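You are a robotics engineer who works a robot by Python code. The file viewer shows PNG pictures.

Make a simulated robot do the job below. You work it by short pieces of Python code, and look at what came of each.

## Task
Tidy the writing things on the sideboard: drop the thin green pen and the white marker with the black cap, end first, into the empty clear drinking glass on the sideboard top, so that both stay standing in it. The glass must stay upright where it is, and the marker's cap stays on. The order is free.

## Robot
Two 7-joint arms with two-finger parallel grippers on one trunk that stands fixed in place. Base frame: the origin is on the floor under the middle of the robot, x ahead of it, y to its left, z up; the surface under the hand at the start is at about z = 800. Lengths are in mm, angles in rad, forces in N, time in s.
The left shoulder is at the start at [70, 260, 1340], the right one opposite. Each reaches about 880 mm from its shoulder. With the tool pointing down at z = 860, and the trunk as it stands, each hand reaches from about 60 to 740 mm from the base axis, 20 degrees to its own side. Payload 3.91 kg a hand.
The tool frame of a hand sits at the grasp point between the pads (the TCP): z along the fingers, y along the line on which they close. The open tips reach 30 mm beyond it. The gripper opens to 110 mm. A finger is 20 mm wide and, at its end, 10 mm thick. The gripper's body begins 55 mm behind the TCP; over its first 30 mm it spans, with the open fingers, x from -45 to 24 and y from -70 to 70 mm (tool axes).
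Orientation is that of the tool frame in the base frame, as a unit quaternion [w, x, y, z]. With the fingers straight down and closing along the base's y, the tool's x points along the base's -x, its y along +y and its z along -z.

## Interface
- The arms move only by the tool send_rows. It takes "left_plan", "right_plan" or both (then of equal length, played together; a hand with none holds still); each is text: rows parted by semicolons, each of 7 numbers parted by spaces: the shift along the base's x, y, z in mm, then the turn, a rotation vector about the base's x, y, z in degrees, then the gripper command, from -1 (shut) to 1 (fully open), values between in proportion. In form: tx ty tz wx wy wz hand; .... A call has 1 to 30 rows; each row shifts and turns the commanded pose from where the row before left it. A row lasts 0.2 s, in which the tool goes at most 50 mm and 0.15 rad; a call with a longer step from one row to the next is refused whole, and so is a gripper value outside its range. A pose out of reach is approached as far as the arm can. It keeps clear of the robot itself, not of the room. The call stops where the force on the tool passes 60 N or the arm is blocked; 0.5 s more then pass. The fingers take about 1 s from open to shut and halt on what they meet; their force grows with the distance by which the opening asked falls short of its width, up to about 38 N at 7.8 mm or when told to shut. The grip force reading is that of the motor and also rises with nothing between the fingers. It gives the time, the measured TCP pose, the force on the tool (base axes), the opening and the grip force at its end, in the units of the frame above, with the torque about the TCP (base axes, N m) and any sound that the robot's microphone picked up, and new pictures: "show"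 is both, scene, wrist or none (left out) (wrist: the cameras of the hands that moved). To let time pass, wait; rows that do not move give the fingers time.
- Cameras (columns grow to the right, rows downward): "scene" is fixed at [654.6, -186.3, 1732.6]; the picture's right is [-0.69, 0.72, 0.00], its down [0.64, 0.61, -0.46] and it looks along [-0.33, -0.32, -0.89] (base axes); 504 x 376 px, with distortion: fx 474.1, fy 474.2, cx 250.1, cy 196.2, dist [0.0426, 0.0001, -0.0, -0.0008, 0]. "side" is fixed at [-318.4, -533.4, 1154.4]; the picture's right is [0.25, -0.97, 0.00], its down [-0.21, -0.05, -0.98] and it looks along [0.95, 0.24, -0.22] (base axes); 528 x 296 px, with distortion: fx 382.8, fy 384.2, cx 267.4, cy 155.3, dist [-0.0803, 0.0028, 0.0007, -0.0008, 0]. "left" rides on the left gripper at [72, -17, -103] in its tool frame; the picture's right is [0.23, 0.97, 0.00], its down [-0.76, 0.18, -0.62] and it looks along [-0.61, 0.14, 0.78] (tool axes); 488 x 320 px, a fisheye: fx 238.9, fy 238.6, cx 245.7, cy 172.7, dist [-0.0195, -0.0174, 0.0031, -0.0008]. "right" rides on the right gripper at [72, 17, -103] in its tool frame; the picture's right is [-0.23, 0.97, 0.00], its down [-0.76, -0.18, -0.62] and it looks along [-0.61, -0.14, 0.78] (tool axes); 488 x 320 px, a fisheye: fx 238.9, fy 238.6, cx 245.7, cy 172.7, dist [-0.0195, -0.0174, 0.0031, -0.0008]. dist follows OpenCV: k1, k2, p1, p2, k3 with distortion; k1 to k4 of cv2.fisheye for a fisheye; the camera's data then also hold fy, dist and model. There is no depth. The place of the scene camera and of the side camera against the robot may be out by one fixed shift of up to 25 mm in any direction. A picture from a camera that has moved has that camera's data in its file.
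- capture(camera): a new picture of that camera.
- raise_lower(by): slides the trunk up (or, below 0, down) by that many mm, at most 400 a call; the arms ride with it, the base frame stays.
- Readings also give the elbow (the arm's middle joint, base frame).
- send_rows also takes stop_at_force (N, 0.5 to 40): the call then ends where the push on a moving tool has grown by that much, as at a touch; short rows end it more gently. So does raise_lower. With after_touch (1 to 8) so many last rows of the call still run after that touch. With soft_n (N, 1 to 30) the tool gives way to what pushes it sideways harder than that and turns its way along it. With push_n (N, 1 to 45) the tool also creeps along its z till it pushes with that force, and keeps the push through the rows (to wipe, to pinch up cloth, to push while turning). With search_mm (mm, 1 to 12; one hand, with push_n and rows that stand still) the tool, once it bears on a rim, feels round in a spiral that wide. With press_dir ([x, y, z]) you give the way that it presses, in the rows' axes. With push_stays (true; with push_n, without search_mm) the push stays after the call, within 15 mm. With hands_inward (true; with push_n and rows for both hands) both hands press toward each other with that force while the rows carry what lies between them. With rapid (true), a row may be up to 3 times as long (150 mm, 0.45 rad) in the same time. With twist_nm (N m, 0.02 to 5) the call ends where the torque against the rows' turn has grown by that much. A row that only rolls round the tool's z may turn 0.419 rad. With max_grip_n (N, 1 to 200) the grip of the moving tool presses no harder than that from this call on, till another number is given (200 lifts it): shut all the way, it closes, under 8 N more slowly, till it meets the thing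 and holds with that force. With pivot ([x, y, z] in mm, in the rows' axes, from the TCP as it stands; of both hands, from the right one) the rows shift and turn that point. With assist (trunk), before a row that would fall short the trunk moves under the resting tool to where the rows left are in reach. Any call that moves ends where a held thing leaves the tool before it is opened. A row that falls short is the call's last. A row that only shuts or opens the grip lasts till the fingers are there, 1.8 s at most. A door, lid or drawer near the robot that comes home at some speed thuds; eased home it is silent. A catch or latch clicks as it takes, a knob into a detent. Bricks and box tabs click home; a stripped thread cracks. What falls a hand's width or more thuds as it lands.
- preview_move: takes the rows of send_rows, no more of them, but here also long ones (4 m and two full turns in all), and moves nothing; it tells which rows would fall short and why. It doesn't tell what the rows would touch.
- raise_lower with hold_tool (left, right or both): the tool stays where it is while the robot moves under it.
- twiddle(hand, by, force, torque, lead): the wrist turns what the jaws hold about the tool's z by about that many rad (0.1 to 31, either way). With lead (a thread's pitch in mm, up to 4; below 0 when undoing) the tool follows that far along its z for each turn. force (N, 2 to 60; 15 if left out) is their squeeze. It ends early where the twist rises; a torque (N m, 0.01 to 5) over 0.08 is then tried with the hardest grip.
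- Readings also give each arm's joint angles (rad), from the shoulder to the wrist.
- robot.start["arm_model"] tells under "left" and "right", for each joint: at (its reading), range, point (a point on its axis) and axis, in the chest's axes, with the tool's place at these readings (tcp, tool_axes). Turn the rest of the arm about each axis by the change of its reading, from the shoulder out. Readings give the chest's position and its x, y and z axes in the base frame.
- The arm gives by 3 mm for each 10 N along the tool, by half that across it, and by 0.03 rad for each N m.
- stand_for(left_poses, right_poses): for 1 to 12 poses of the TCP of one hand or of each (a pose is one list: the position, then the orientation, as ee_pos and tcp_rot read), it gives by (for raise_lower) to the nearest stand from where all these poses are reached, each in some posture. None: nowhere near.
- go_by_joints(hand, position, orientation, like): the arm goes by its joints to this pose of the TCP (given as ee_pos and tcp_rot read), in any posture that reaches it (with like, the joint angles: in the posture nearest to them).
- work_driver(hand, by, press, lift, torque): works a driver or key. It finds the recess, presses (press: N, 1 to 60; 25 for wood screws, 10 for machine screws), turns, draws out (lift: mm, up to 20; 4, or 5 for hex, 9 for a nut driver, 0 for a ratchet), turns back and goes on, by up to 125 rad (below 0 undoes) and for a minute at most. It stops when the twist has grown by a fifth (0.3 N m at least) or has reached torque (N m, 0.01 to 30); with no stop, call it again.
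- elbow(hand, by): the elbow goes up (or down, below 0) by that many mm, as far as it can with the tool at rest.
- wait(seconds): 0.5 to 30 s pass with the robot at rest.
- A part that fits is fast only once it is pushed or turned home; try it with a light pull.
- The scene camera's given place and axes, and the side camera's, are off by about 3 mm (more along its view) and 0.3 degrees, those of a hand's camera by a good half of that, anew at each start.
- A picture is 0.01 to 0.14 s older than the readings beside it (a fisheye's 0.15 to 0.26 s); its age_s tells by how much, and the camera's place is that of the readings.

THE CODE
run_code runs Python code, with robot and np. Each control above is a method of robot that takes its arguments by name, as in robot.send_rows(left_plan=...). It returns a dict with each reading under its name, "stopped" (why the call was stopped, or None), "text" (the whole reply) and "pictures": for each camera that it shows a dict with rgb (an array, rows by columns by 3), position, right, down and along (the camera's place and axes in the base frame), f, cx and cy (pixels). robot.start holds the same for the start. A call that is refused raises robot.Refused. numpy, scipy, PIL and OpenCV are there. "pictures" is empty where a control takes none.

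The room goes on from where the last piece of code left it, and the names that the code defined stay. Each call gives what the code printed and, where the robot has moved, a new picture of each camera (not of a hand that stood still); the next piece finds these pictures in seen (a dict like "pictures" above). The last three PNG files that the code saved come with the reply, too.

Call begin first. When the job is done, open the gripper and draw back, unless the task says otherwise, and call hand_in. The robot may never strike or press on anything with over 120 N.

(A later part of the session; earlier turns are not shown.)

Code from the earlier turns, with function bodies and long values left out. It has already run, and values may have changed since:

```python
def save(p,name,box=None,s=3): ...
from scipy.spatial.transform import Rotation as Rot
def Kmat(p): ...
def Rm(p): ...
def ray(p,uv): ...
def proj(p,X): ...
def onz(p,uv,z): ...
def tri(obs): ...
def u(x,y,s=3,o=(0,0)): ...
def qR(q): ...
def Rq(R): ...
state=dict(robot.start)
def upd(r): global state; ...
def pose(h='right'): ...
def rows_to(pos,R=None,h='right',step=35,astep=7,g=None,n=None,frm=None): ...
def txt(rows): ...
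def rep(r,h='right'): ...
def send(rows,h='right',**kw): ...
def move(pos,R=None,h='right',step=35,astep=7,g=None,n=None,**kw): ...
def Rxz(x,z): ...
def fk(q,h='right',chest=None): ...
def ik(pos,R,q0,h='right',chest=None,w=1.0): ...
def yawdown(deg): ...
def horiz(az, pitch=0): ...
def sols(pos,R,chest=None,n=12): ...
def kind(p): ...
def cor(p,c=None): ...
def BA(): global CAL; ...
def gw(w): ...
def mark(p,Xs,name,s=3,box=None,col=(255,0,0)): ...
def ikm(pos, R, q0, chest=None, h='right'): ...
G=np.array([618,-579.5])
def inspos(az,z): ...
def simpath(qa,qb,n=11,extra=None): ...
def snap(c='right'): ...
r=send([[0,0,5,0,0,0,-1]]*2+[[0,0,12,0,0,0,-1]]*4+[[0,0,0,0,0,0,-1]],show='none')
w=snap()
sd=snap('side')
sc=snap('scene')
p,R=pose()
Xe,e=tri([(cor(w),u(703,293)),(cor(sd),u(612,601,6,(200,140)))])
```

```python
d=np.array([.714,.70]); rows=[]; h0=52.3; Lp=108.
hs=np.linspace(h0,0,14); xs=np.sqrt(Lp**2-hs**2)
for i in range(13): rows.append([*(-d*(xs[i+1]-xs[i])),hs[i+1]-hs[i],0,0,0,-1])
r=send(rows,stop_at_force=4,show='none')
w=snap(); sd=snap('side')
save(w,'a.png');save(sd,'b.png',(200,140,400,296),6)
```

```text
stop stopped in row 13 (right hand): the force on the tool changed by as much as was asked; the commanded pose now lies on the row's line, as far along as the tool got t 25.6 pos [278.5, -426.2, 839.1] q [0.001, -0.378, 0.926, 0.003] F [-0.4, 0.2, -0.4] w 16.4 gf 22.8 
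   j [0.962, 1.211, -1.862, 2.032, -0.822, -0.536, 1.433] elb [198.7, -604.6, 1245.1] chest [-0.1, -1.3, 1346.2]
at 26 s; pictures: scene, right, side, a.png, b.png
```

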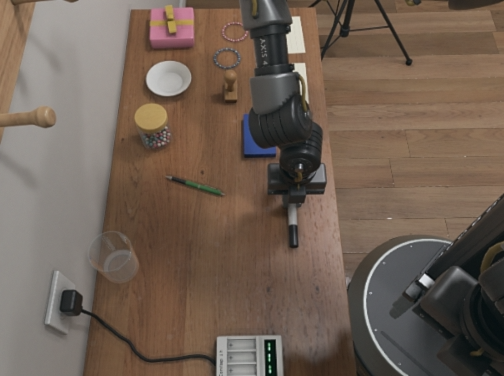

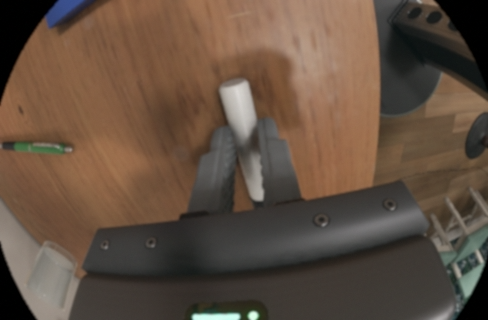

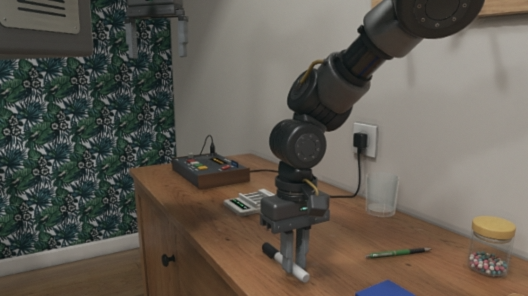

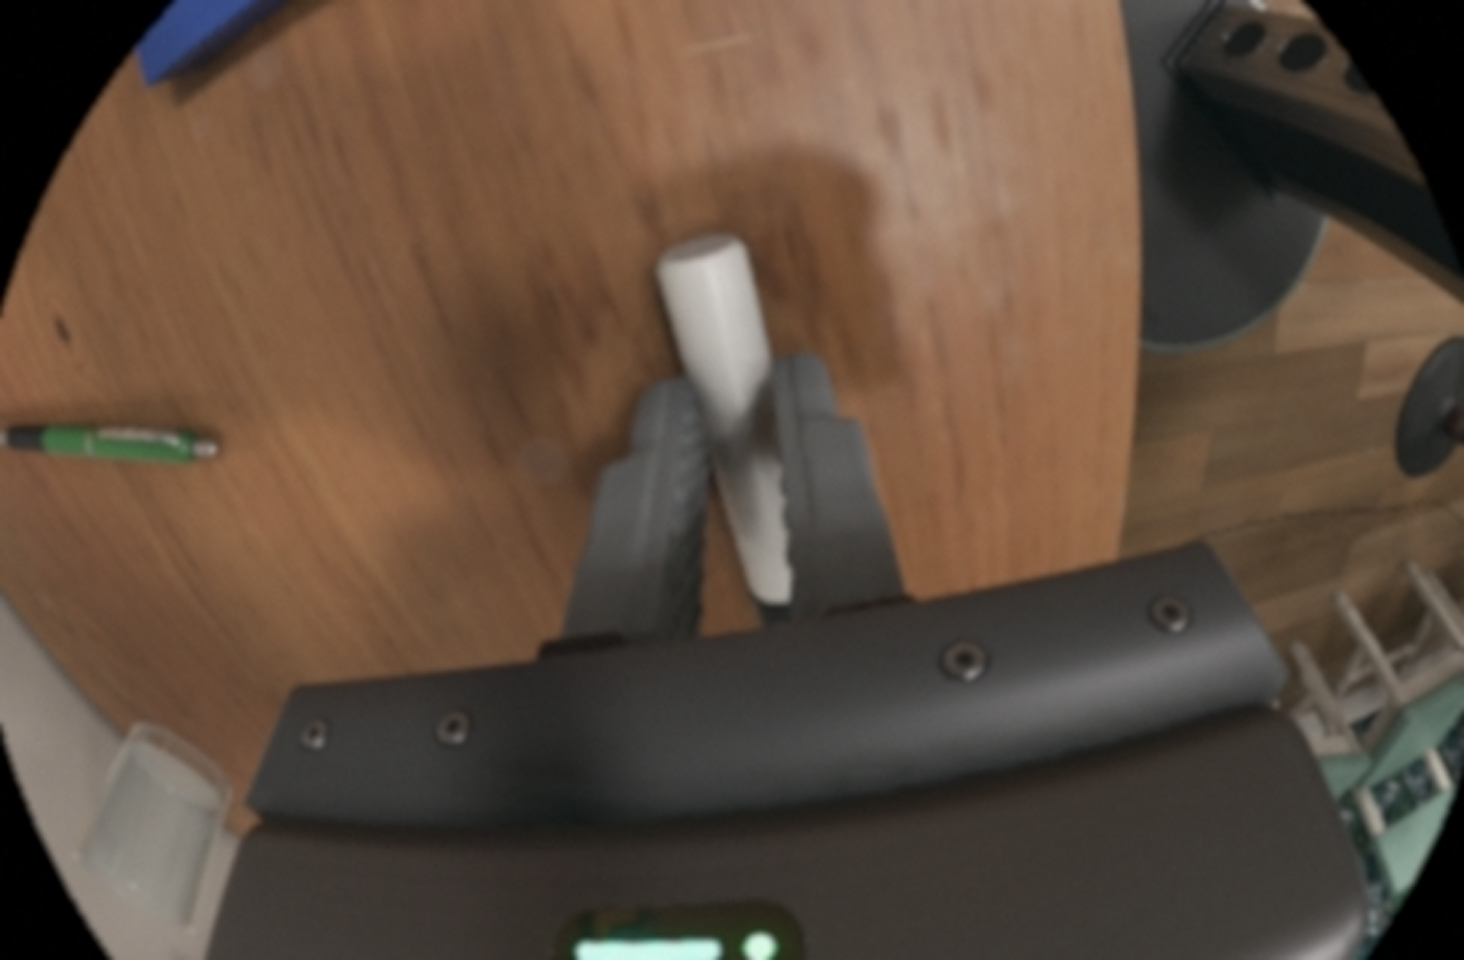

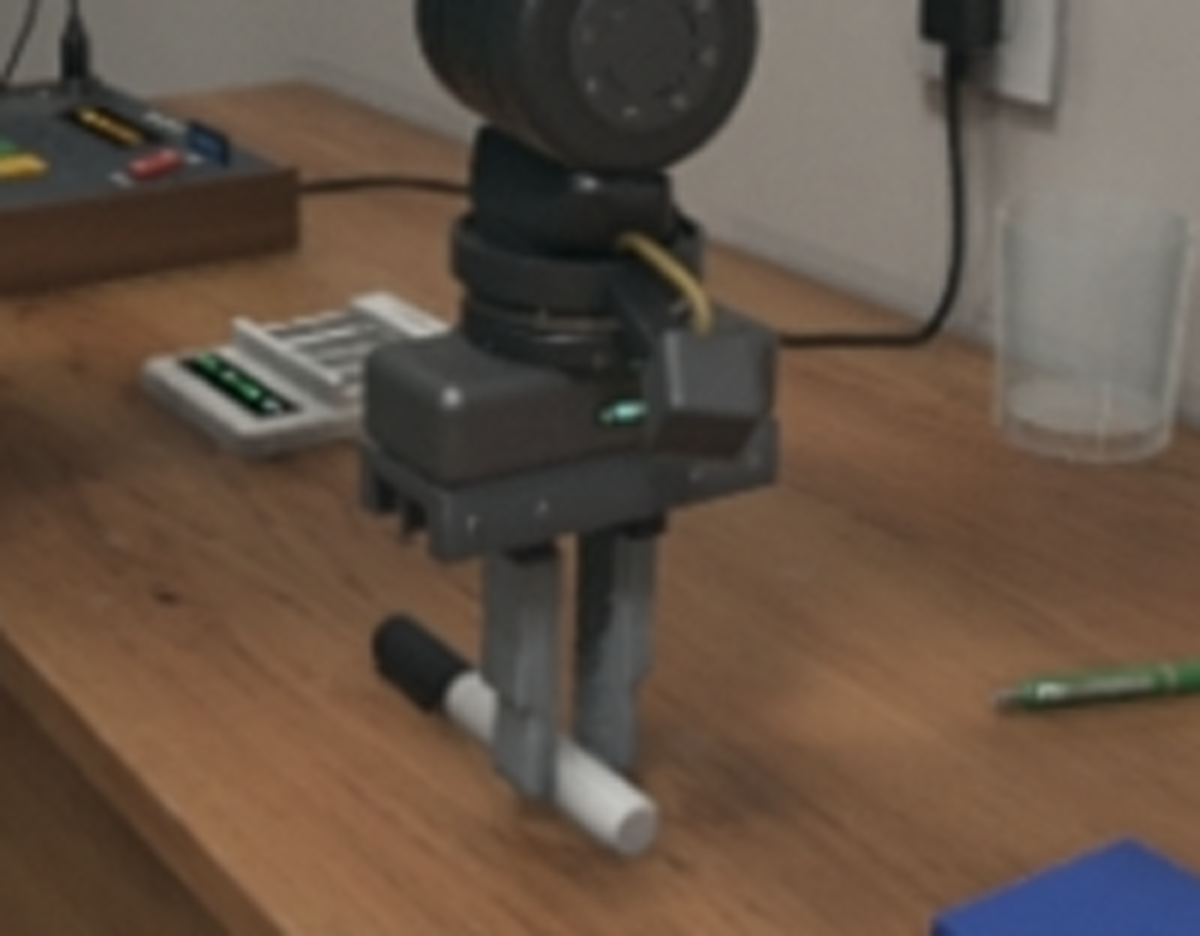

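```python
p,R=pose()
Xe,e=tri([(cor(w),u(702,248)),(cor(sd),u(636,830,6,(200,140)))]); print(Xe,e,R.inv().apply(Xe-p))
r=send([[0,0,0,0,0,0,gw(21)]]*3,show='none')
r=send([[0,0,-1.5,0,0,0,gw(24)]]*3+[[0,0,0,0,0,0,gw(28)]]*3,show='none')
r=upd(robot.wait(seconds=1.0))
w=snap(); sd=snap('side'); sc=snap('scene')
save(w,'a.png');save(sd,'b.png',(200,140,400,296),6);save(sc,'c.png',(250,160,350,270),9)
```

```text
[ 252.12 -450.22  810.83] [array([1.8, 0.9]), array([0.7, 0.1])] [35.77  1.17 28.13]
stop None t 26.5 pos [278.7, -426.4, 838.9] q [0.001, -0.378, 0.926, 0.003] F [0.2, -0.4, -0.2] w 21.4 gf 0.0 
   j [0.96, 1.211, -1.862, 2.032, -0.822, -0.536, 1.431] elb [198.7, -604.6, 1245.1] chest [0.1, -1.4, 1346.2]
stop None t 27.8 pos [276.7, -426.7, 835.3] q [-0.002, -0.378, 0.926, 0.001] F [0.3, -0.2, 0.2] w 28.3 gf 0.1 
   j [0.955, 1.203, -1.864, 2.019, -0.822, -0.536, 1.433] elb [198.0, -603.4, 1245.8] chest [0.1, -1.4, 1346.2]
at 29 s; pictures: scene, right, side, a.png, b.png, c.png
```

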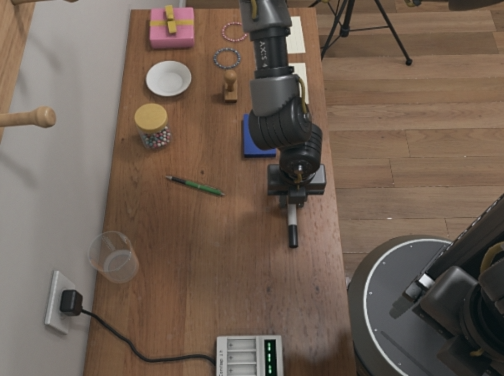

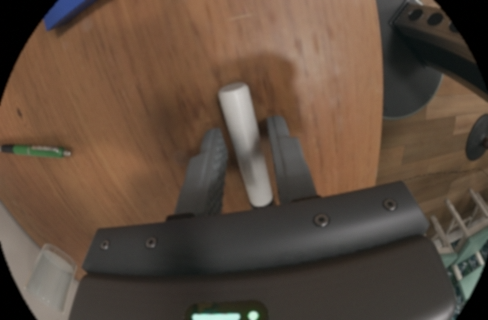

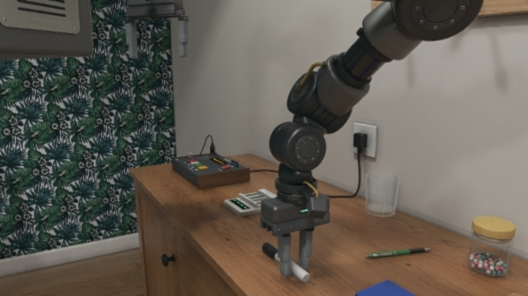

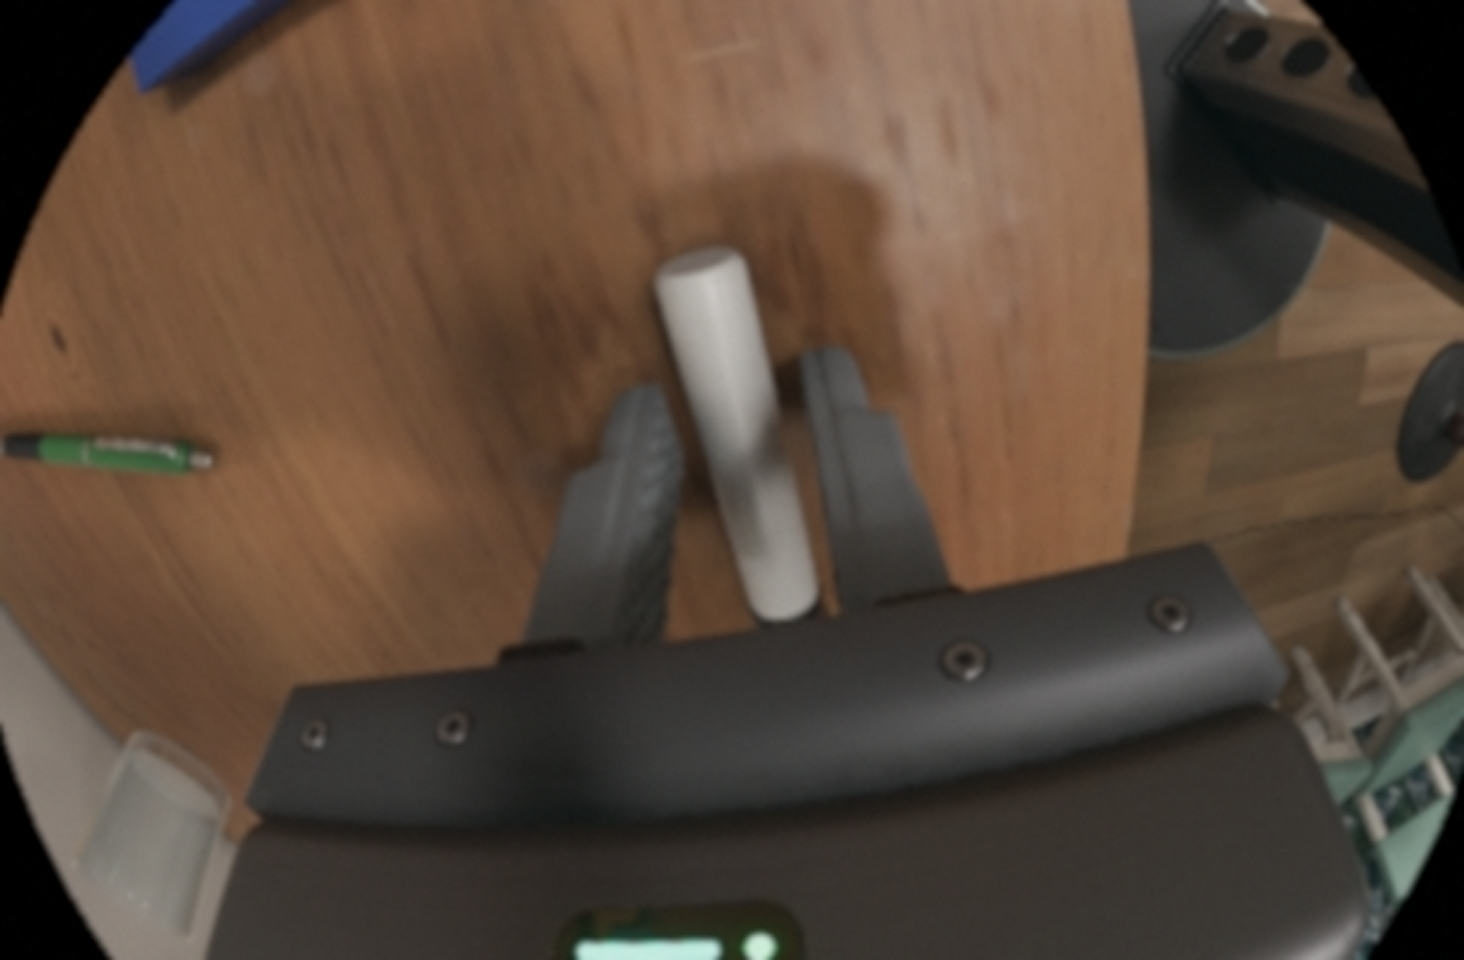

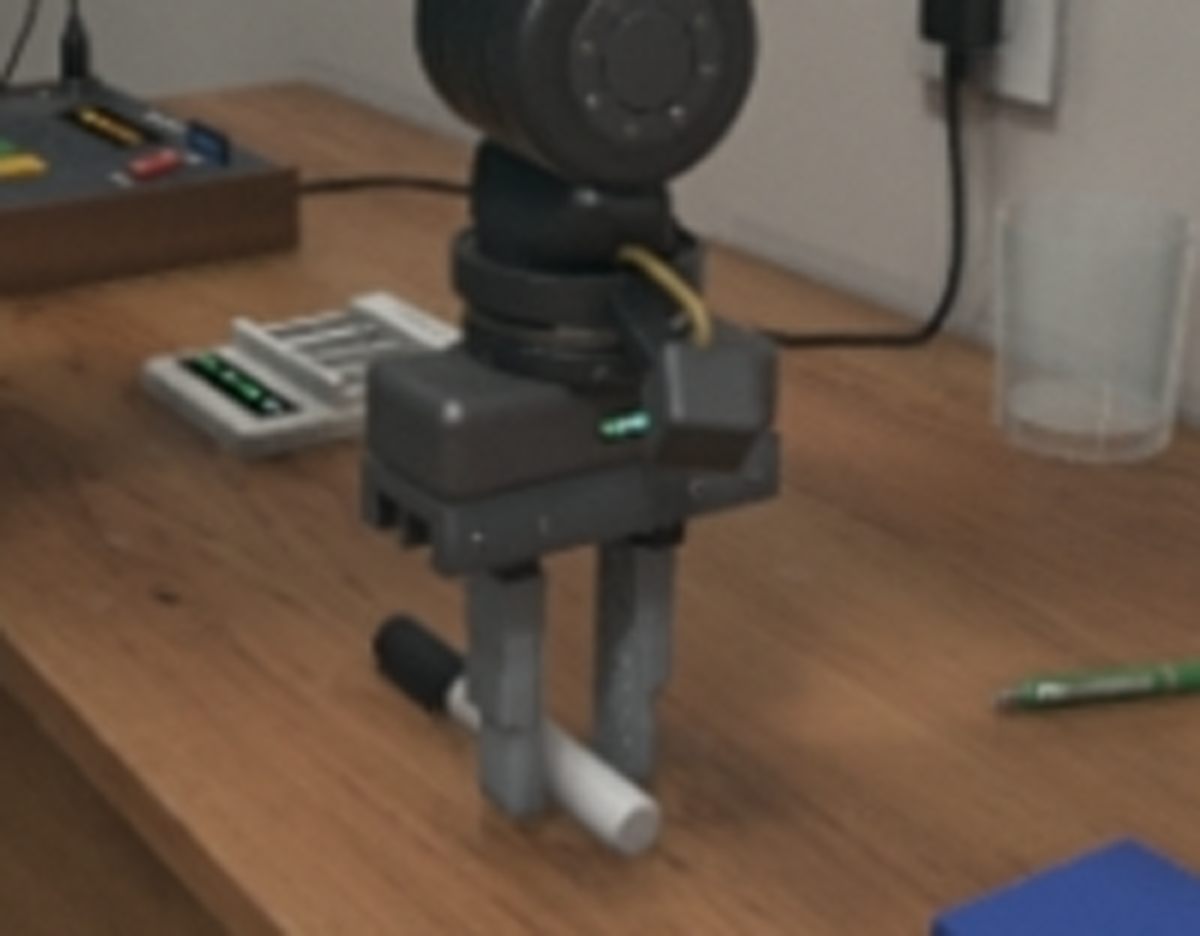

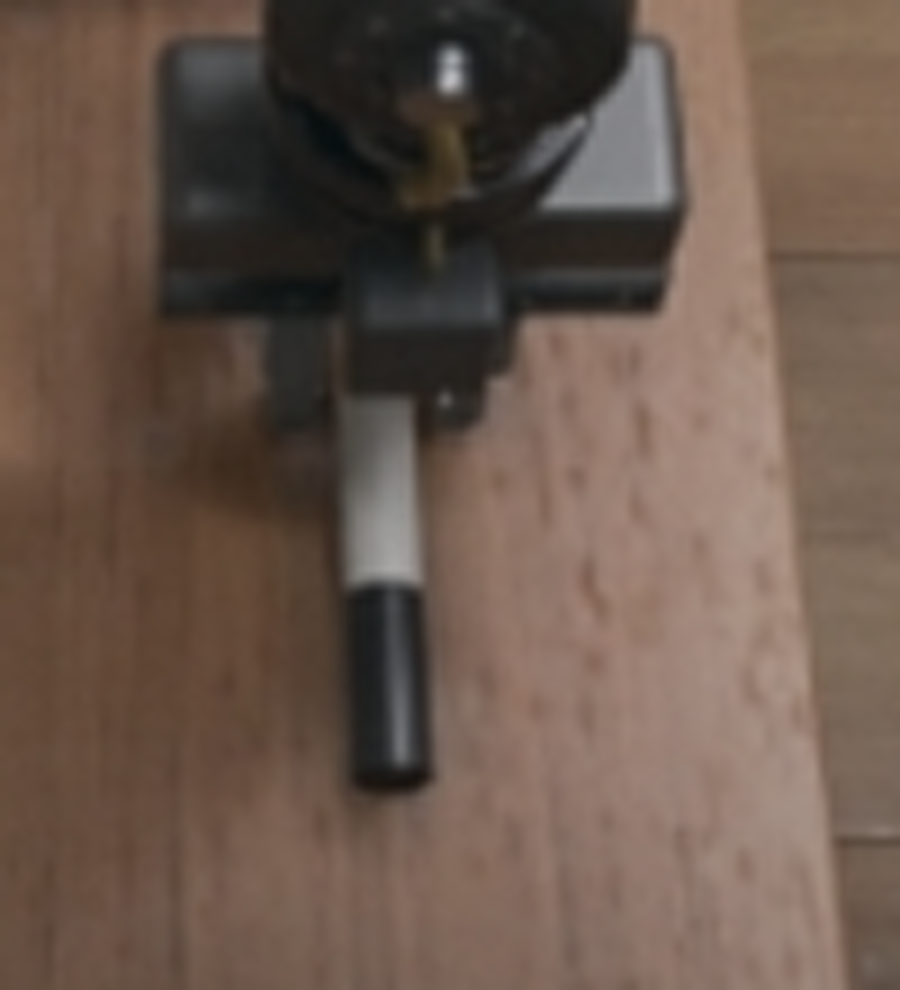

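```python
p,R=pose()
Xe,e=tri([(cor(w),u(700,262)),(cor(sd),u(636,830,6,(200,140)))]); print(Xe,e)
Xc=onz(cor(sc),u(393,770,9,(250,160)),810.5); Xj=onz(cor(sc),u(386,586,9,(250,160)),818); print(Xc,Xj,np.linalg.norm(Xc-Xe),np.degrees(np.arctan2(*(Xc-Xe)[[1,0]])))
tgt=np.array([*(Xe[:2]+d*60),834]); print(tgt)
r=send([[0,0,0,0,0,0,gw(36)]]*2,show='none')
r=move(tgt,yawdown(44.4),step=6,show='none')
r=send([[0,0,-1,0,0,0,gw(30)]]*8,stop_at_force=4,show='none')
w=snap(); sd=snap('side')
save(w,'a.png');save(sd,'b.png',(200,140,400,296),6)
```

```text
[ 251.06 -450.44  811.45] [array([2. , 0.9]), array([0.7, 0.1])]
[ 346.66 -358.62  810.5 ] [ 316.58 -388.25  818.  ] 132.55297810592654 43.845386182608124
[ 293.9  -408.44  834.  ]
stop None t 29.6 pos [276.8, -426.9, 835.1] q [-0.002, -0.378, 0.926, 0.001] F [0.0, 0.1, 0.7] w 36.3 gf 0.0 
   j [0.955, 1.203, -1.864, 2.018, -0.822, -0.536, 1.431] elb [198.0, -603.4, 1245.8] chest [0.1, -1.4, 1346.2]
stop None t 31.0 pos [296.5, -406.8, 833.7] q [0.002, -0.378, 0.926, -0.001] F [0.4, 0.0, 0.7] w 36.3 gf 0.0 
   j [0.967, 1.141, -1.847, 2.009, -0.86, -0.552, 1.492] elb [217.1, -594.6, 1235.7] chest [0.3, -1.2, 1346.2]
stop stopped in row 8 (right hand): the force on the tool changed by as much as was asked; the commanded pose now lies on the row's line, as far along as the tool got t 33.1 pos [295.0, -407.3, 829.2] q [0.002, -0.378, 0.926, 0.0] F [-0.4, -0.2, 0.6] w 30.5 gf 0.3 
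   j [0.958, 1.134, -1.845, 1.997, -0.852, -0.548, 1.484] elb [218.3, -590.3, 1231.7] chest [0.1, -1.4, 1346.2]
at 33 s; pictures: scene, right, side, a.png, b.png
```

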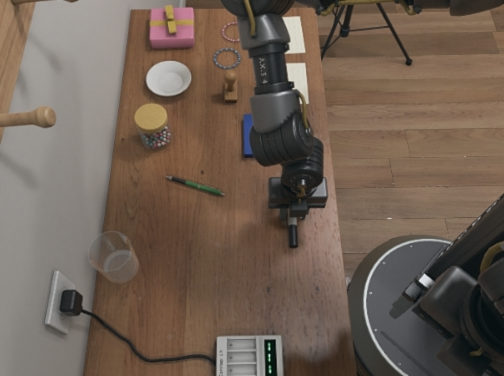

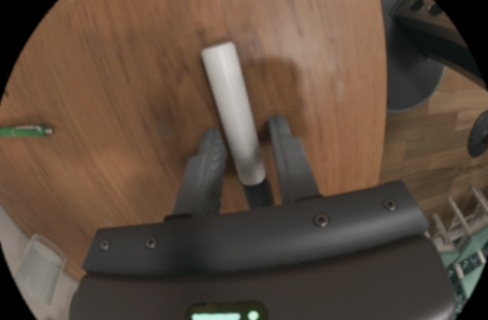

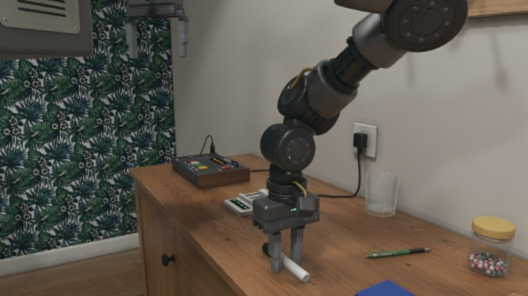

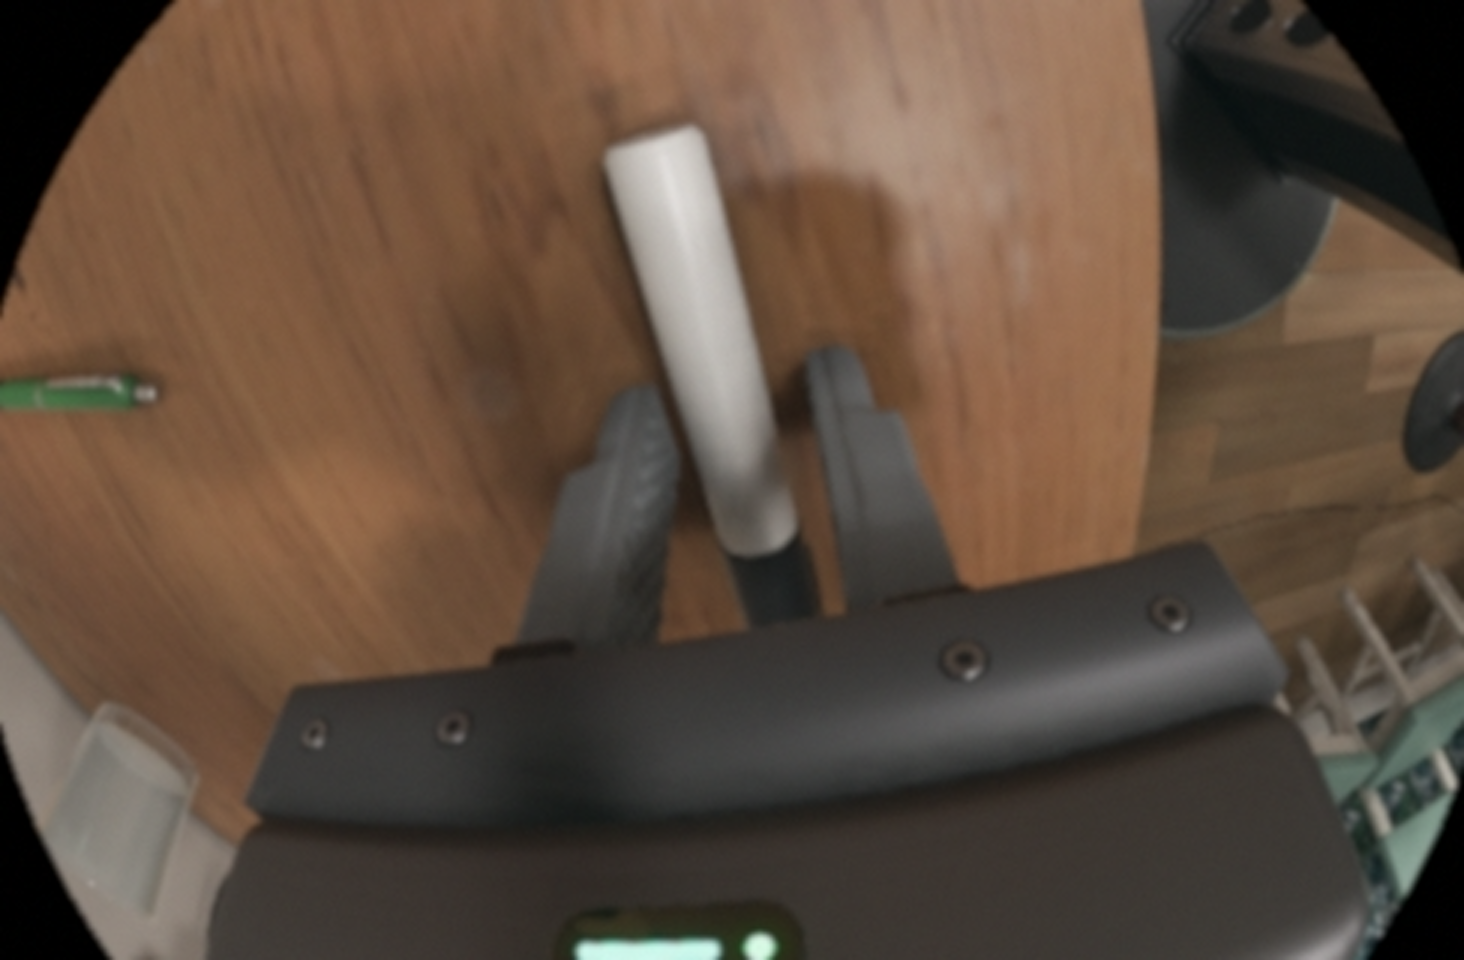

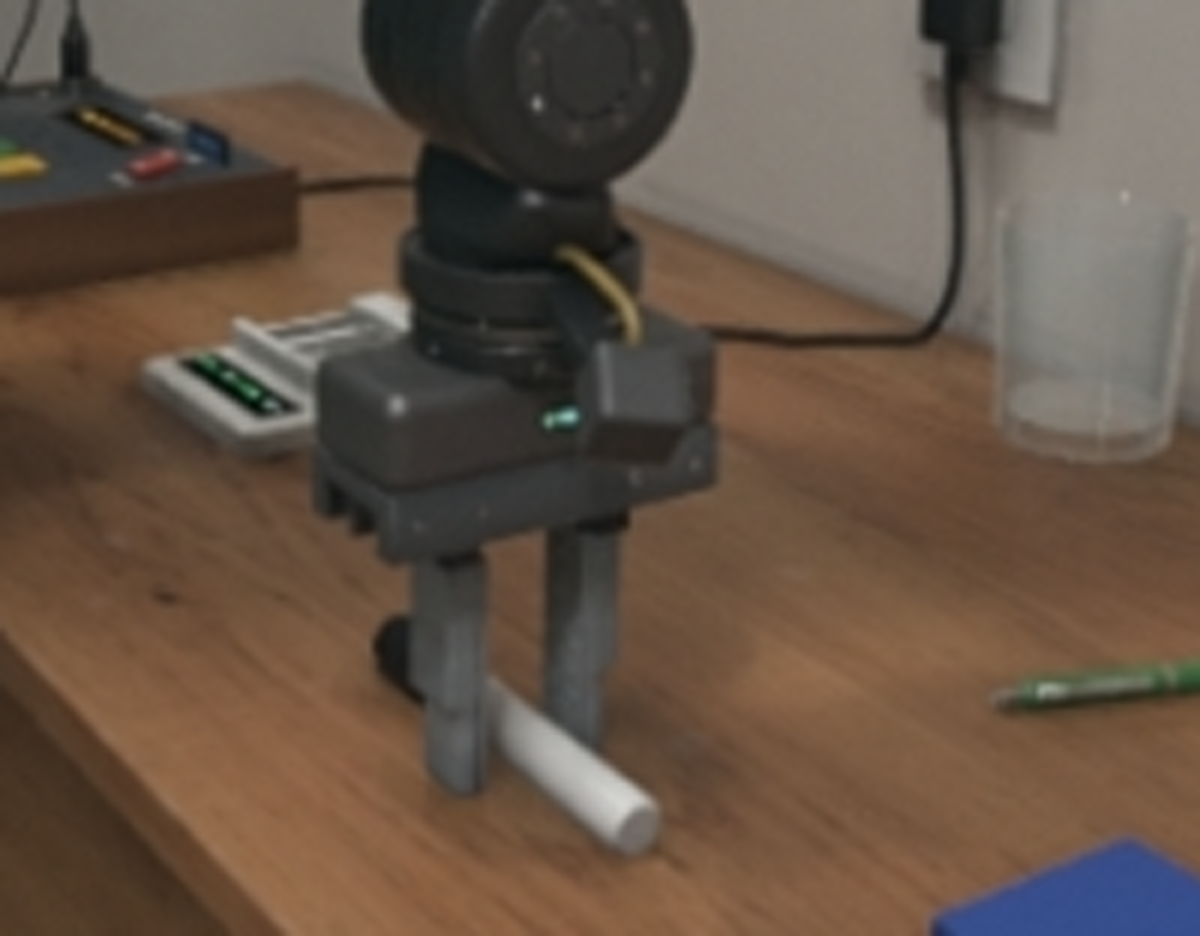

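```python
r=send([[0.7,-0.7,0.25,0,0,0,gw(30)]]*2+[[0,0,0,0,0,0,gw(24)]]*2,show='none')
r=send([[0,0,0,0,0,0,-1]]*4,max_grip_n=200,show='none')
w0=snap()
pg,Rg=pose()
r=send([[0,0,3,0,0,0,-1]]*2+[[0,0,6,0,0,0,-1]]*3+[[0,0,0,0,0,0,-1]],show='none')
w1=snap()
r=upd(robot.wait(seconds=3)); rep(r)
w=snap(); sd=snap('side')
save(np.concatenate([x['rgb'][20:240,170:320] for x in (w0,w1,w)],1),'a.png');save(sd,'b.png',(200,140,400,296),6)
```

```text
stop None t 34.4 pos [296.4, -410.0, 829.8] q [0.002, -0.378, 0.926, -0.001] F [0.3, -0.1, 0.5] w 24.3 gf 0.0 
   j [0.958, 1.141, -1.843, 1.993, -0.85, -0.545, 1.477] elb [218.6, -593.5, 1234.4] chest [0.1, -1.4, 1346.2]
stop None t 35.6 pos [296.4, -410.2, 829.5] q [0.002, -0.378, 0.926, -0.001] F [-0.4, 0.7, -0.7] w 16.2 gf 37.9 
   j [0.958, 1.141, -1.843, 1.993, -0.848, -0.543, 1.475] elb [218.6, -593.5, 1234.4] chest [0.1, -1.4, 1346.2]
stop None t 37.1 pos [297.3, -408.5, 854.4] q [0.002, -0.378, 0.926, -0.001] F [0.2, 0.7, 0.9] w 16.2 gf 37.8 
   j [1.002, 1.169, -1.826, 2.059, -0.925, -0.539, 1.532] elb [213.6, -597.0, 1246.0] chest [0.1, -1.4, 1346.2]
stop None t 40.1 pos [297.2, -408.6, 854.2] q [0.002, -0.378, 0.926, -0.001] F [-0.6, -0.1, -0.2] w 16.2 gf 38.0 
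   j [1.002, 1.169, -1.826, 2.059, -0.925, -0.539, 1.532] elb [213.4, -597.3, 1245.5] chest [0.1, -1.4, 1346.2]
at 40 s; pictures: scene, right, side, a.png, b.png
```

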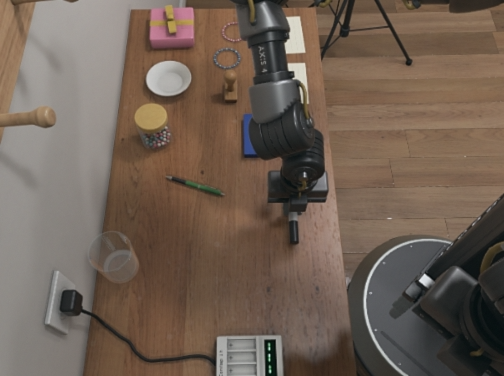

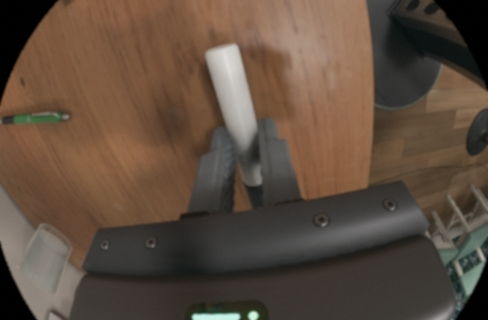

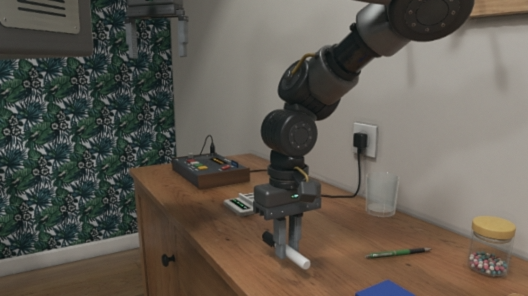

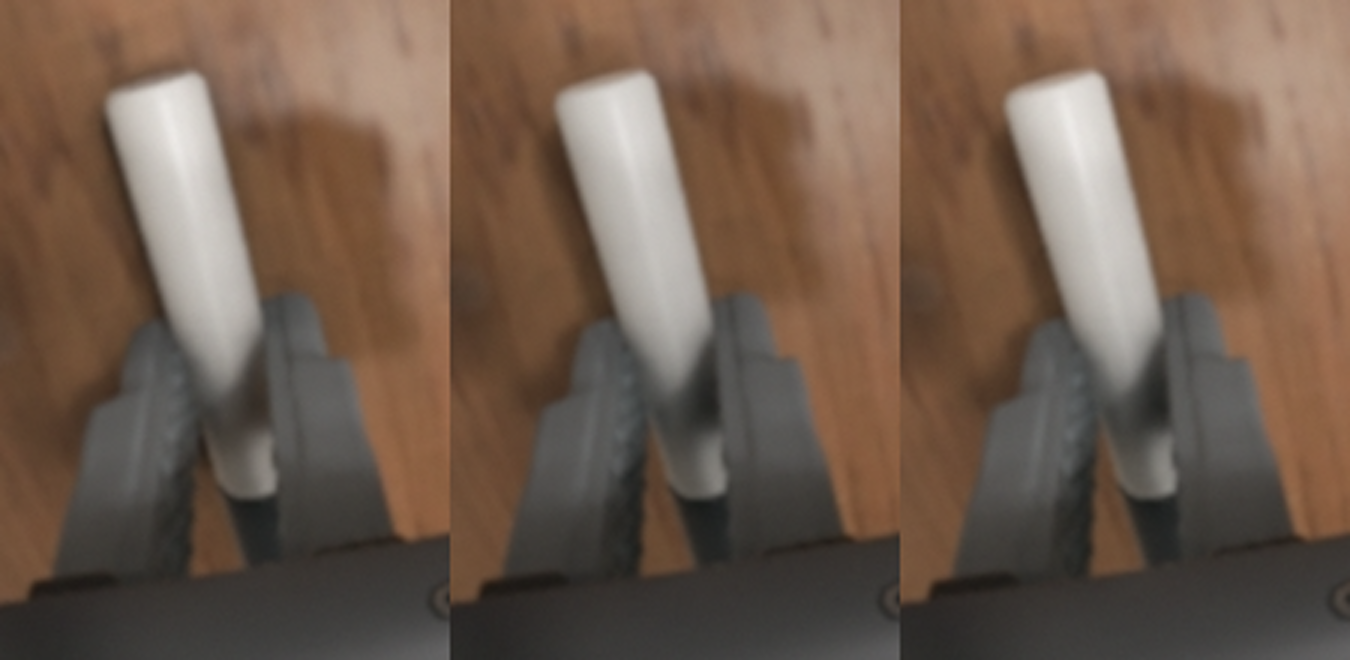

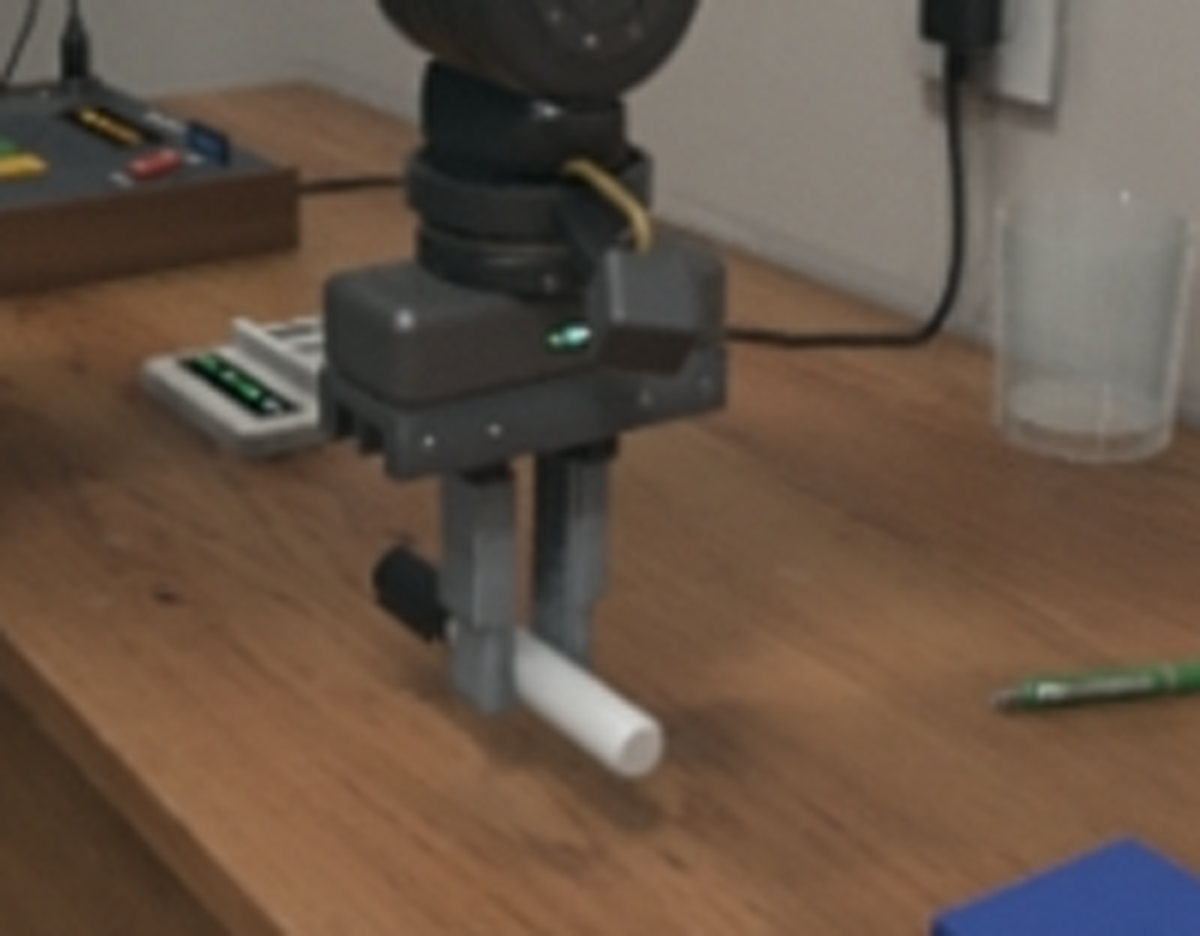

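```python
AZ=-38
def path(wps,h='right',step=25,astep=6,frm=None):
    rows=[];f=frm or pose(h)
    for pos,R in wps:
        rows+=rows_to(pos,R,h,step,astep,frm=f); f=(np.array(pos,float),R)
    return rows
def simrows(rows,every=3):
    p,R=pose(); q=np.array(state['right_joint angles'])
    for i,r_ in enumerate(rows):
        p=p+r_[:3]; R=Rot.from_rotvec(np.radians(r_[3:6]))*R
        q,e=ik(p,R,q,w=2)
        if i%every==0 or i==len(rows)-1: print(i,p.round(),q,round(e,1),fk(q)[2][3].round())
fwd=np.array([np.cos(np.radians(AZ)),np.sin(np.radians(AZ)),0])
pre=np.array([*G,1000])-fwd*110
wps=[([340,-430,930],yawdown(44.4)),(pre,horiz(AZ))]
rows=path(wps); print(len(rows),pre); simrows(rows)
print(robot.preview_move(right_plan=txt(rows))['text'])
```

```text
25 [ 531.32 -511.78 1000.  ]
0 [ 308. -414.  873.] [ 1.06  1.18 -1.81  2.08 -1.   -0.5   1.57] 0.0 [ 215. -600. 1256.]
3 [ 340. -430.  930.] [ 1.22  1.22 -1.75  2.11 -1.18 -0.36  1.62] 0.0 [ 215. -607. 1287.]
6 [ 367. -442.  940.] [ 1.29  1.06 -1.8   2.1  -1.42 -0.51  1.68] 0.0 [ 270. -577. 1282.]
9 [ 395. -453.  950.] [ 1.53  0.83 -2.22  2.08 -1.44 -0.6   1.78] 0.0 [ 343. -524. 1317.]
12 [ 422. -465.  960.] [ 1.61  0.56 -2.53  2.04 -1.44 -0.66  1.89] 0.0 [ 401. -447. 1335.]
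15 [ 449. -477.  970.] [ 1.58  0.56 -2.54  1.89 -1.44 -0.81  1.61] 39.3 [ 399. -448. 1323.]
18 [ 477. -488.  980.] [ 1.52  0.59 -2.54  1.76 -1.44 -1.06  1.35] 62.9 [ 392. -458. 1303.]
21 [ 504. -500.  990.] [ 1.01  0.96 -1.74  1.85 -0.86 -1.86  0.02] 0.1 [ 272. -554. 1214.]
24 [ 531. -512. 1000.] [ 1.21  0.84 -2.11  1.7  -1.13 -1.92  0.33] 0.0 [ 319. -525. 1235.]
right hand would fall short: row 15, 16, 17, 18, 19, 20, 21, 22, 23, 24, 25 (row 15: joint 3, 5 at its end (1 is at the shoulder); short by 9.0 mm and 0.087 rad; another posture of the arm reaches the last pose; with assist the robot looks for a place from which the rows are in reach)
at 40 s; pictures: scene, side
```

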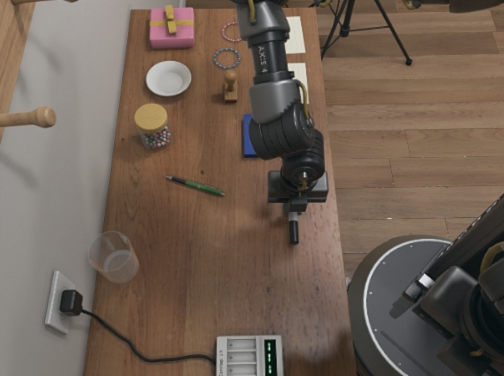

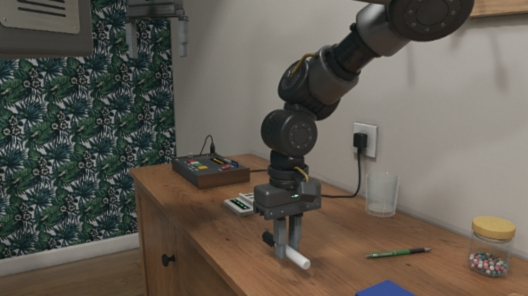

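```python
qa,e=ik(np.array([360,-430,950]),yawdown(44.4),np.array(state['right_joint angles'])); print(qa,e)
pre=np.array([*G,1000])-fwd*90
qb,e,m=ikm(pre,horiz(AZ),np.array([.4,.8,-.9,1.6,1.0,-.7,-2.4])); print(qb,e,m)
simpath(qa,qb,extra=[-72,0,20])
wps=[([360,-430,950],yawdown(44.4))]+[fk(qa+(qb-qa)*t)[:2] for t in np.linspace(0,1,7)[1:]]
rows=[];f=pose()
for pos,R in wps: rows+=rows_to(pos,R,n=1,frm=f); f=(np.array(pos,float),R)
print(robot.preview_move(right_plan=txt(rows))['text'])
```

```text
[ 1.28  1.21 -1.72  2.09 -1.24 -0.3   1.64] 0.00302935842553612
[ 0.1   0.62 -0.56  1.63  1.11 -0.47 -2.74] 0.051661310363961474 0.2635513350822114
0.0 tcp [ 360. -430.  950.] z [ 0.  0. -1.] elbow [ 225. -604. 1295.] wall(tcp,elb,wr) 559 586 581 end [ 411. -380.  930.]
0.1 tcp [ 414. -364.  942.] z [ 0.16  0.19 -0.97] elbow [ 238. -593. 1272.] wall(tcp,elb,wr) 551 588 581 end [ 447. -297.  940.]
0.2 tcp [ 467. -305.  949.] z [ 0.32  0.36 -0.88] elbow [ 246. -582. 1246.] wall(tcp,elb,wr) 546 586 578 end [ 476. -232.  959.]
0.3 tcp [ 517. -259.  967.] z [ 0.48  0.48 -0.74] elbow [ 250. -570. 1218.] wall(tcp,elb,wr) 549 580 574 end [ 505. -186.  980.]
0.4 tcp [ 562. -233.  994.] z [ 0.64  0.53 -0.56] elbow [ 248. -557. 1189.] wall(tcp,elb,wr) 563 569 568 end [ 538. -162.  997.]
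0.5 tcp [ 602. -232. 1021.] z [ 0.78  0.5  -0.38] elbow [ 242. -543. 1159.] wall(tcp,elb,wr) 589 555 560 end [ 577. -162. 1008.]
0.6 tcp [ 632. -256. 1043.] z [ 0.9   0.38 -0.22] elbow [ 229. -529. 1130.] wall(tcp,elb,wr) 628 536 552 end [ 619. -189. 1012.]
0.7 tcp [ 647. -304. 1053.] z [ 0.98  0.18 -0.09] elbow [ 211. -514. 1101.] wall(tcp,elb,wr) 672 513 542 end [ 652. -246. 1007.]
0.8 tcp [ 641. -371. 1049.] z [ 1.   -0.07 -0.01] elbow [ 189. -499. 1075.] wall(tcp,elb,wr) 715 486 531 end [ 663. -331.  990.]
0.9 tcp [ 609. -448. 1030.] z [ 0.94 -0.35  0.01] elbow [ 161. -483. 1052.] wall(tcp,elb,wr) 747 455 518 end [ 636. -433.  962.]
1.0 tcp [ 547. -524. 1000.] z [ 0.79 -0.62  0.  ] elbow [ 129. -467. 1033.] wall(tcp,elb,wr) 757 422 502 end [ 563. -536.  928.]
every row is in reach
at 40 s; pictures: scene, side
```

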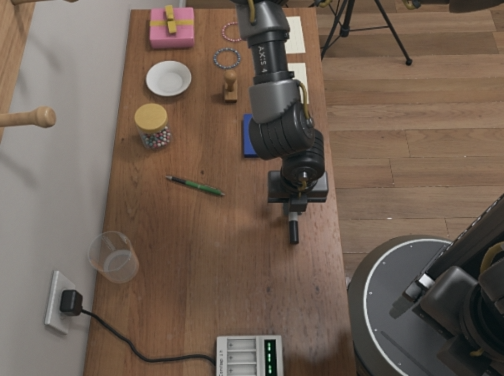

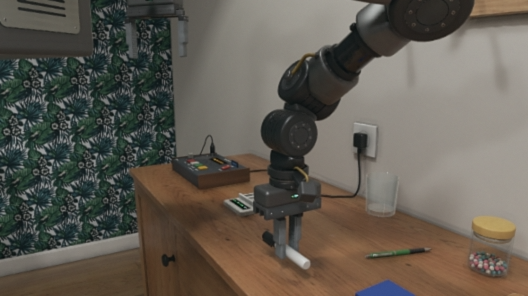

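```python
def prev(wps):
    rows=[];f=pose()
    for pos,R in wps: rows+=rows_to(pos,R,n=1,frm=f); f=(np.array(pos,float),R)
    t=robot.preview_move(right_plan=txt(rows))['text']; print(t); return t
wA=[([380,-430,940],yawdown(90)),([400,-430,950],yawdown(180+AZ)),(pre,horiz(AZ))]
prev(wA); simrows(path(wA),4)
wB=[([380,-420,940],yawdown(110)),([430,-400,960],yawdown(170)),([530,-430,1000],horiz(-15,20)),(pre,horiz(AZ))]
prev(wB); simrows(path(wB),4)
```

```text
every row is in reach
0 [ 308. -411.  865.] [ 1.04  1.17 -1.82  2.06 -0.97 -0.51  1.46] 0.0 [ 218. -597. 1251.]
4 [ 349. -422.  908.] [ 1.19  1.17 -1.79  2.04 -1.12 -0.38  1.1 ] 0.0 [ 230. -598. 1276.]
8 [ 382. -430.  941.] [ 1.3   1.16 -1.77  2.   -1.21 -0.28  0.7 ] 0.0 [ 241. -596. 1293.]
12 [ 391. -430.  946.] [ 1.33  1.14 -1.78  1.98 -1.21 -0.26  0.3 ] 0.0 [ 247. -593. 1297.]
16 [ 400. -430.  950.] [ 1.36  1.13 -1.79  1.96 -1.22 -0.24 -0.11] 0.0 [ 253. -591. 1301.]
20 [ 437. -454.  962.] [ 1.36  1.12 -1.82  2.06 -1.21 -0.68 -0.01] 0.0 [ 256. -589. 1299.]
24 [ 474. -477.  975.] [ 1.31  1.07 -1.88  2.06 -1.17 -1.14  0.03] 0.0 [ 267. -580. 1284.]
28 [ 510. -501.  988.] [ 1.47  0.91 -2.33  1.94 -0.87 -1.51  0.09] 0.0 [ 316. -546. 1300.]
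32 [ 547. -524. 1000.] [ 1.39  0.76 -2.45  1.68 -0.8  -1.8   0.22] 0.0 [ 348. -508. 1271.]
every row is in reach
0 [ 305. -410.  862.] [ 1.04  1.16 -1.82  2.06 -0.96 -0.52  1.45] 0.0 [ 218. -597. 1249.]
4 [ 335. -414.  893.] [ 1.15  1.16 -1.81  2.06 -1.07 -0.43  1.09] 0.0 [ 230. -596. 1267.]
8 [ 365. -418.  924.] [ 1.26  1.15 -1.79  2.04 -1.17 -0.34  0.7 ] 0.0 [ 241. -594. 1284.]
12 [ 389. -416.  944.] [ 1.33  1.12 -1.79  2.01 -1.22 -0.27  0.31] 0.0 [ 255. -588. 1294.]
16 [ 407. -409.  951.] [ 1.37  1.08 -1.79  1.97 -1.23 -0.24 -0.06] 0.0 [ 270. -580. 1298.]
20 [ 425. -402.  958.] [ 1.4   1.03 -1.8   1.93 -1.24 -0.21 -0.43] 0.0 [ 285. -571. 1303.]
24 [ 455. -408.  970.] [ 1.39  1.09 -1.8   2.05 -1.11 -0.53 -0.51] 0.0 [ 265. -584. 1303.]
28 [ 488. -418.  983.] [ 1.25  1.19 -1.81  2.13 -0.63 -0.97 -0.82] 0.0 [ 229. -601. 1286.]
32 [ 522. -428.  997.] [ 0.95  1.11 -1.95  2.04  0.96 -1.02 -2.05] 0.0 [ 220. -588. 1224.]
36 [ 539. -477. 1000.] [ 0.61  0.96 -1.6   1.8   1.44 -0.88 -2.46] 0.0 [ 207. -554. 1147.]
39 [ 547. -524. 1000.] [ 0.36  0.81 -1.14  1.57  1.44 -0.69 -2.57] 0.0 [ 182. -515. 1087.]
at 40 s; pictures: scene, side
```

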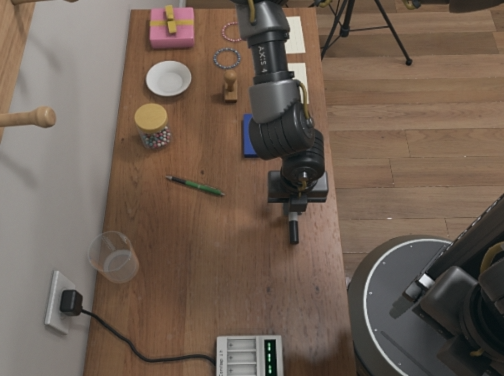

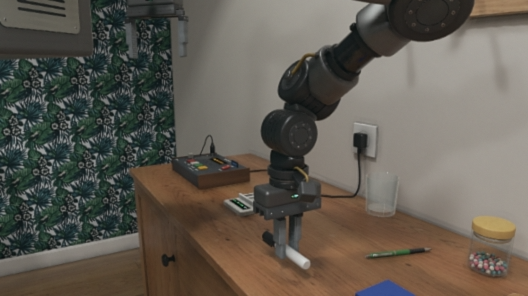

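```python
over=np.array([*G,1000])-fwd*19.5
t=prev(wA+[(over,horiz(AZ)),(over-[0,0,98],horiz(AZ))])
if 'every row' in t:
    r=send(path([([320,-415,900],yawdown(44.4))]+wA[:2]),show='none')
```

```text
right hand would fall short: row 4, 5 (row 4: joint 3 at its end (1 is at the shoulder); short by 20.0 mm and 0.0 rad; another posture of the arm reaches the last pose; with assist the robot looks for a place from which the rows are in reach)
at 40 s; pictures: scene, side
```

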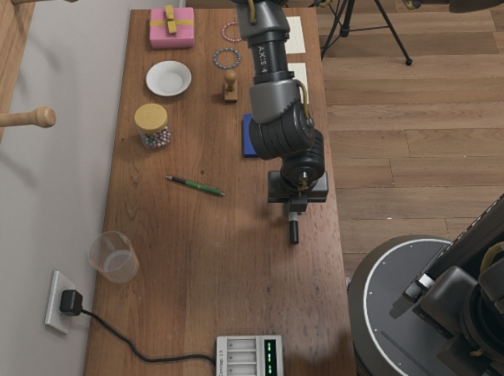

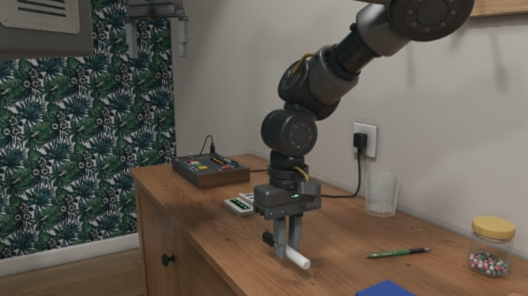

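```python
tail=[(over,horiz(AZ)),(over-[0,0,98],horiz(AZ))]
t=prev(wB+tail)
wC=[([380,-420,940],yawdown(110)),([440,-390,960],yawdown(180)),([550,-390,1000],horiz(0,15)),([560,-460,1000],horiz(-20,0)),(pre,horiz(AZ))]
t=prev(wC+tail)
t=prev(wps+tail)
simrows(path(wC+tail),4)
```

```text
every row is in reach
every row is in reach
every row is in reach
0 [ 305. -410.  862.] [ 1.04  1.16 -1.82  2.06 -0.96 -0.52  1.45] 0.0 [ 218. -597. 1249.]
4 [ 335. -414.  893.] [ 1.15  1.16 -1.81  2.06 -1.07 -0.43  1.09] 0.0 [ 230. -596. 1267.]
8 [ 365. -418.  924.] [ 1.26  1.15 -1.79  2.04 -1.17 -0.34  0.7 ] 0.0 [ 241. -594. 1284.]
12 [ 390. -415.  943.] [ 1.33  1.11 -1.79  2.01 -1.22 -0.27  0.3 ] 0.0 [ 257. -587. 1294.]
16 [ 410. -405.  950.] [ 1.37  1.06 -1.8   1.97 -1.23 -0.24 -0.09] 0.0 [ 275. -577. 1297.]
20 [ 430. -395.  957.] [ 1.41  1.01 -1.81  1.92 -1.24 -0.21 -0.48] 0.0 [ 292. -566. 1302.]
24 [ 457. -390.  966.] [ 1.4   1.05 -1.8   1.99 -1.13 -0.38 -0.7 ] 0.0 [ 280. -574. 1304.]
28 [ 491. -390.  978.] [ 1.27  1.17 -1.78  2.09 -0.67 -0.75 -0.98] 0.0 [ 235. -598. 1289.]
32 [ 525. -390.  991.] [ 0.98  1.19 -1.82  2.06  0.39 -0.85 -1.77] 0.0 [ 205. -602. 1247.]
36 [ 552. -404. 1000.] [ 0.77  1.04 -1.8   1.88  1.08 -0.66 -2.2 ] 0.0 [ 215. -573. 1186.]
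40 [ 560. -460. 1000.] [ 0.62  0.9  -1.66  1.64  1.44 -0.66 -2.35] 0.0 [ 218. -539. 1134.]
44 [ 547. -524. 1000.] [ 0.36  0.81 -1.14  1.57  1.44 -0.69 -2.57] 0.0 [ 182. -515. 1087.]
48 [ 603. -567.  975.] [ 0.44  0.77 -1.1   1.25  1.13 -0.64 -2.25] 0.0 [ 208. -504. 1089.]
51 [ 603. -567.  902.] [ 0.43  0.61 -1.1   0.89  1.07 -0.48 -2.05] 0.0 [ 220. -454. 1056.]
at 40 s; pictures: scene, side
```

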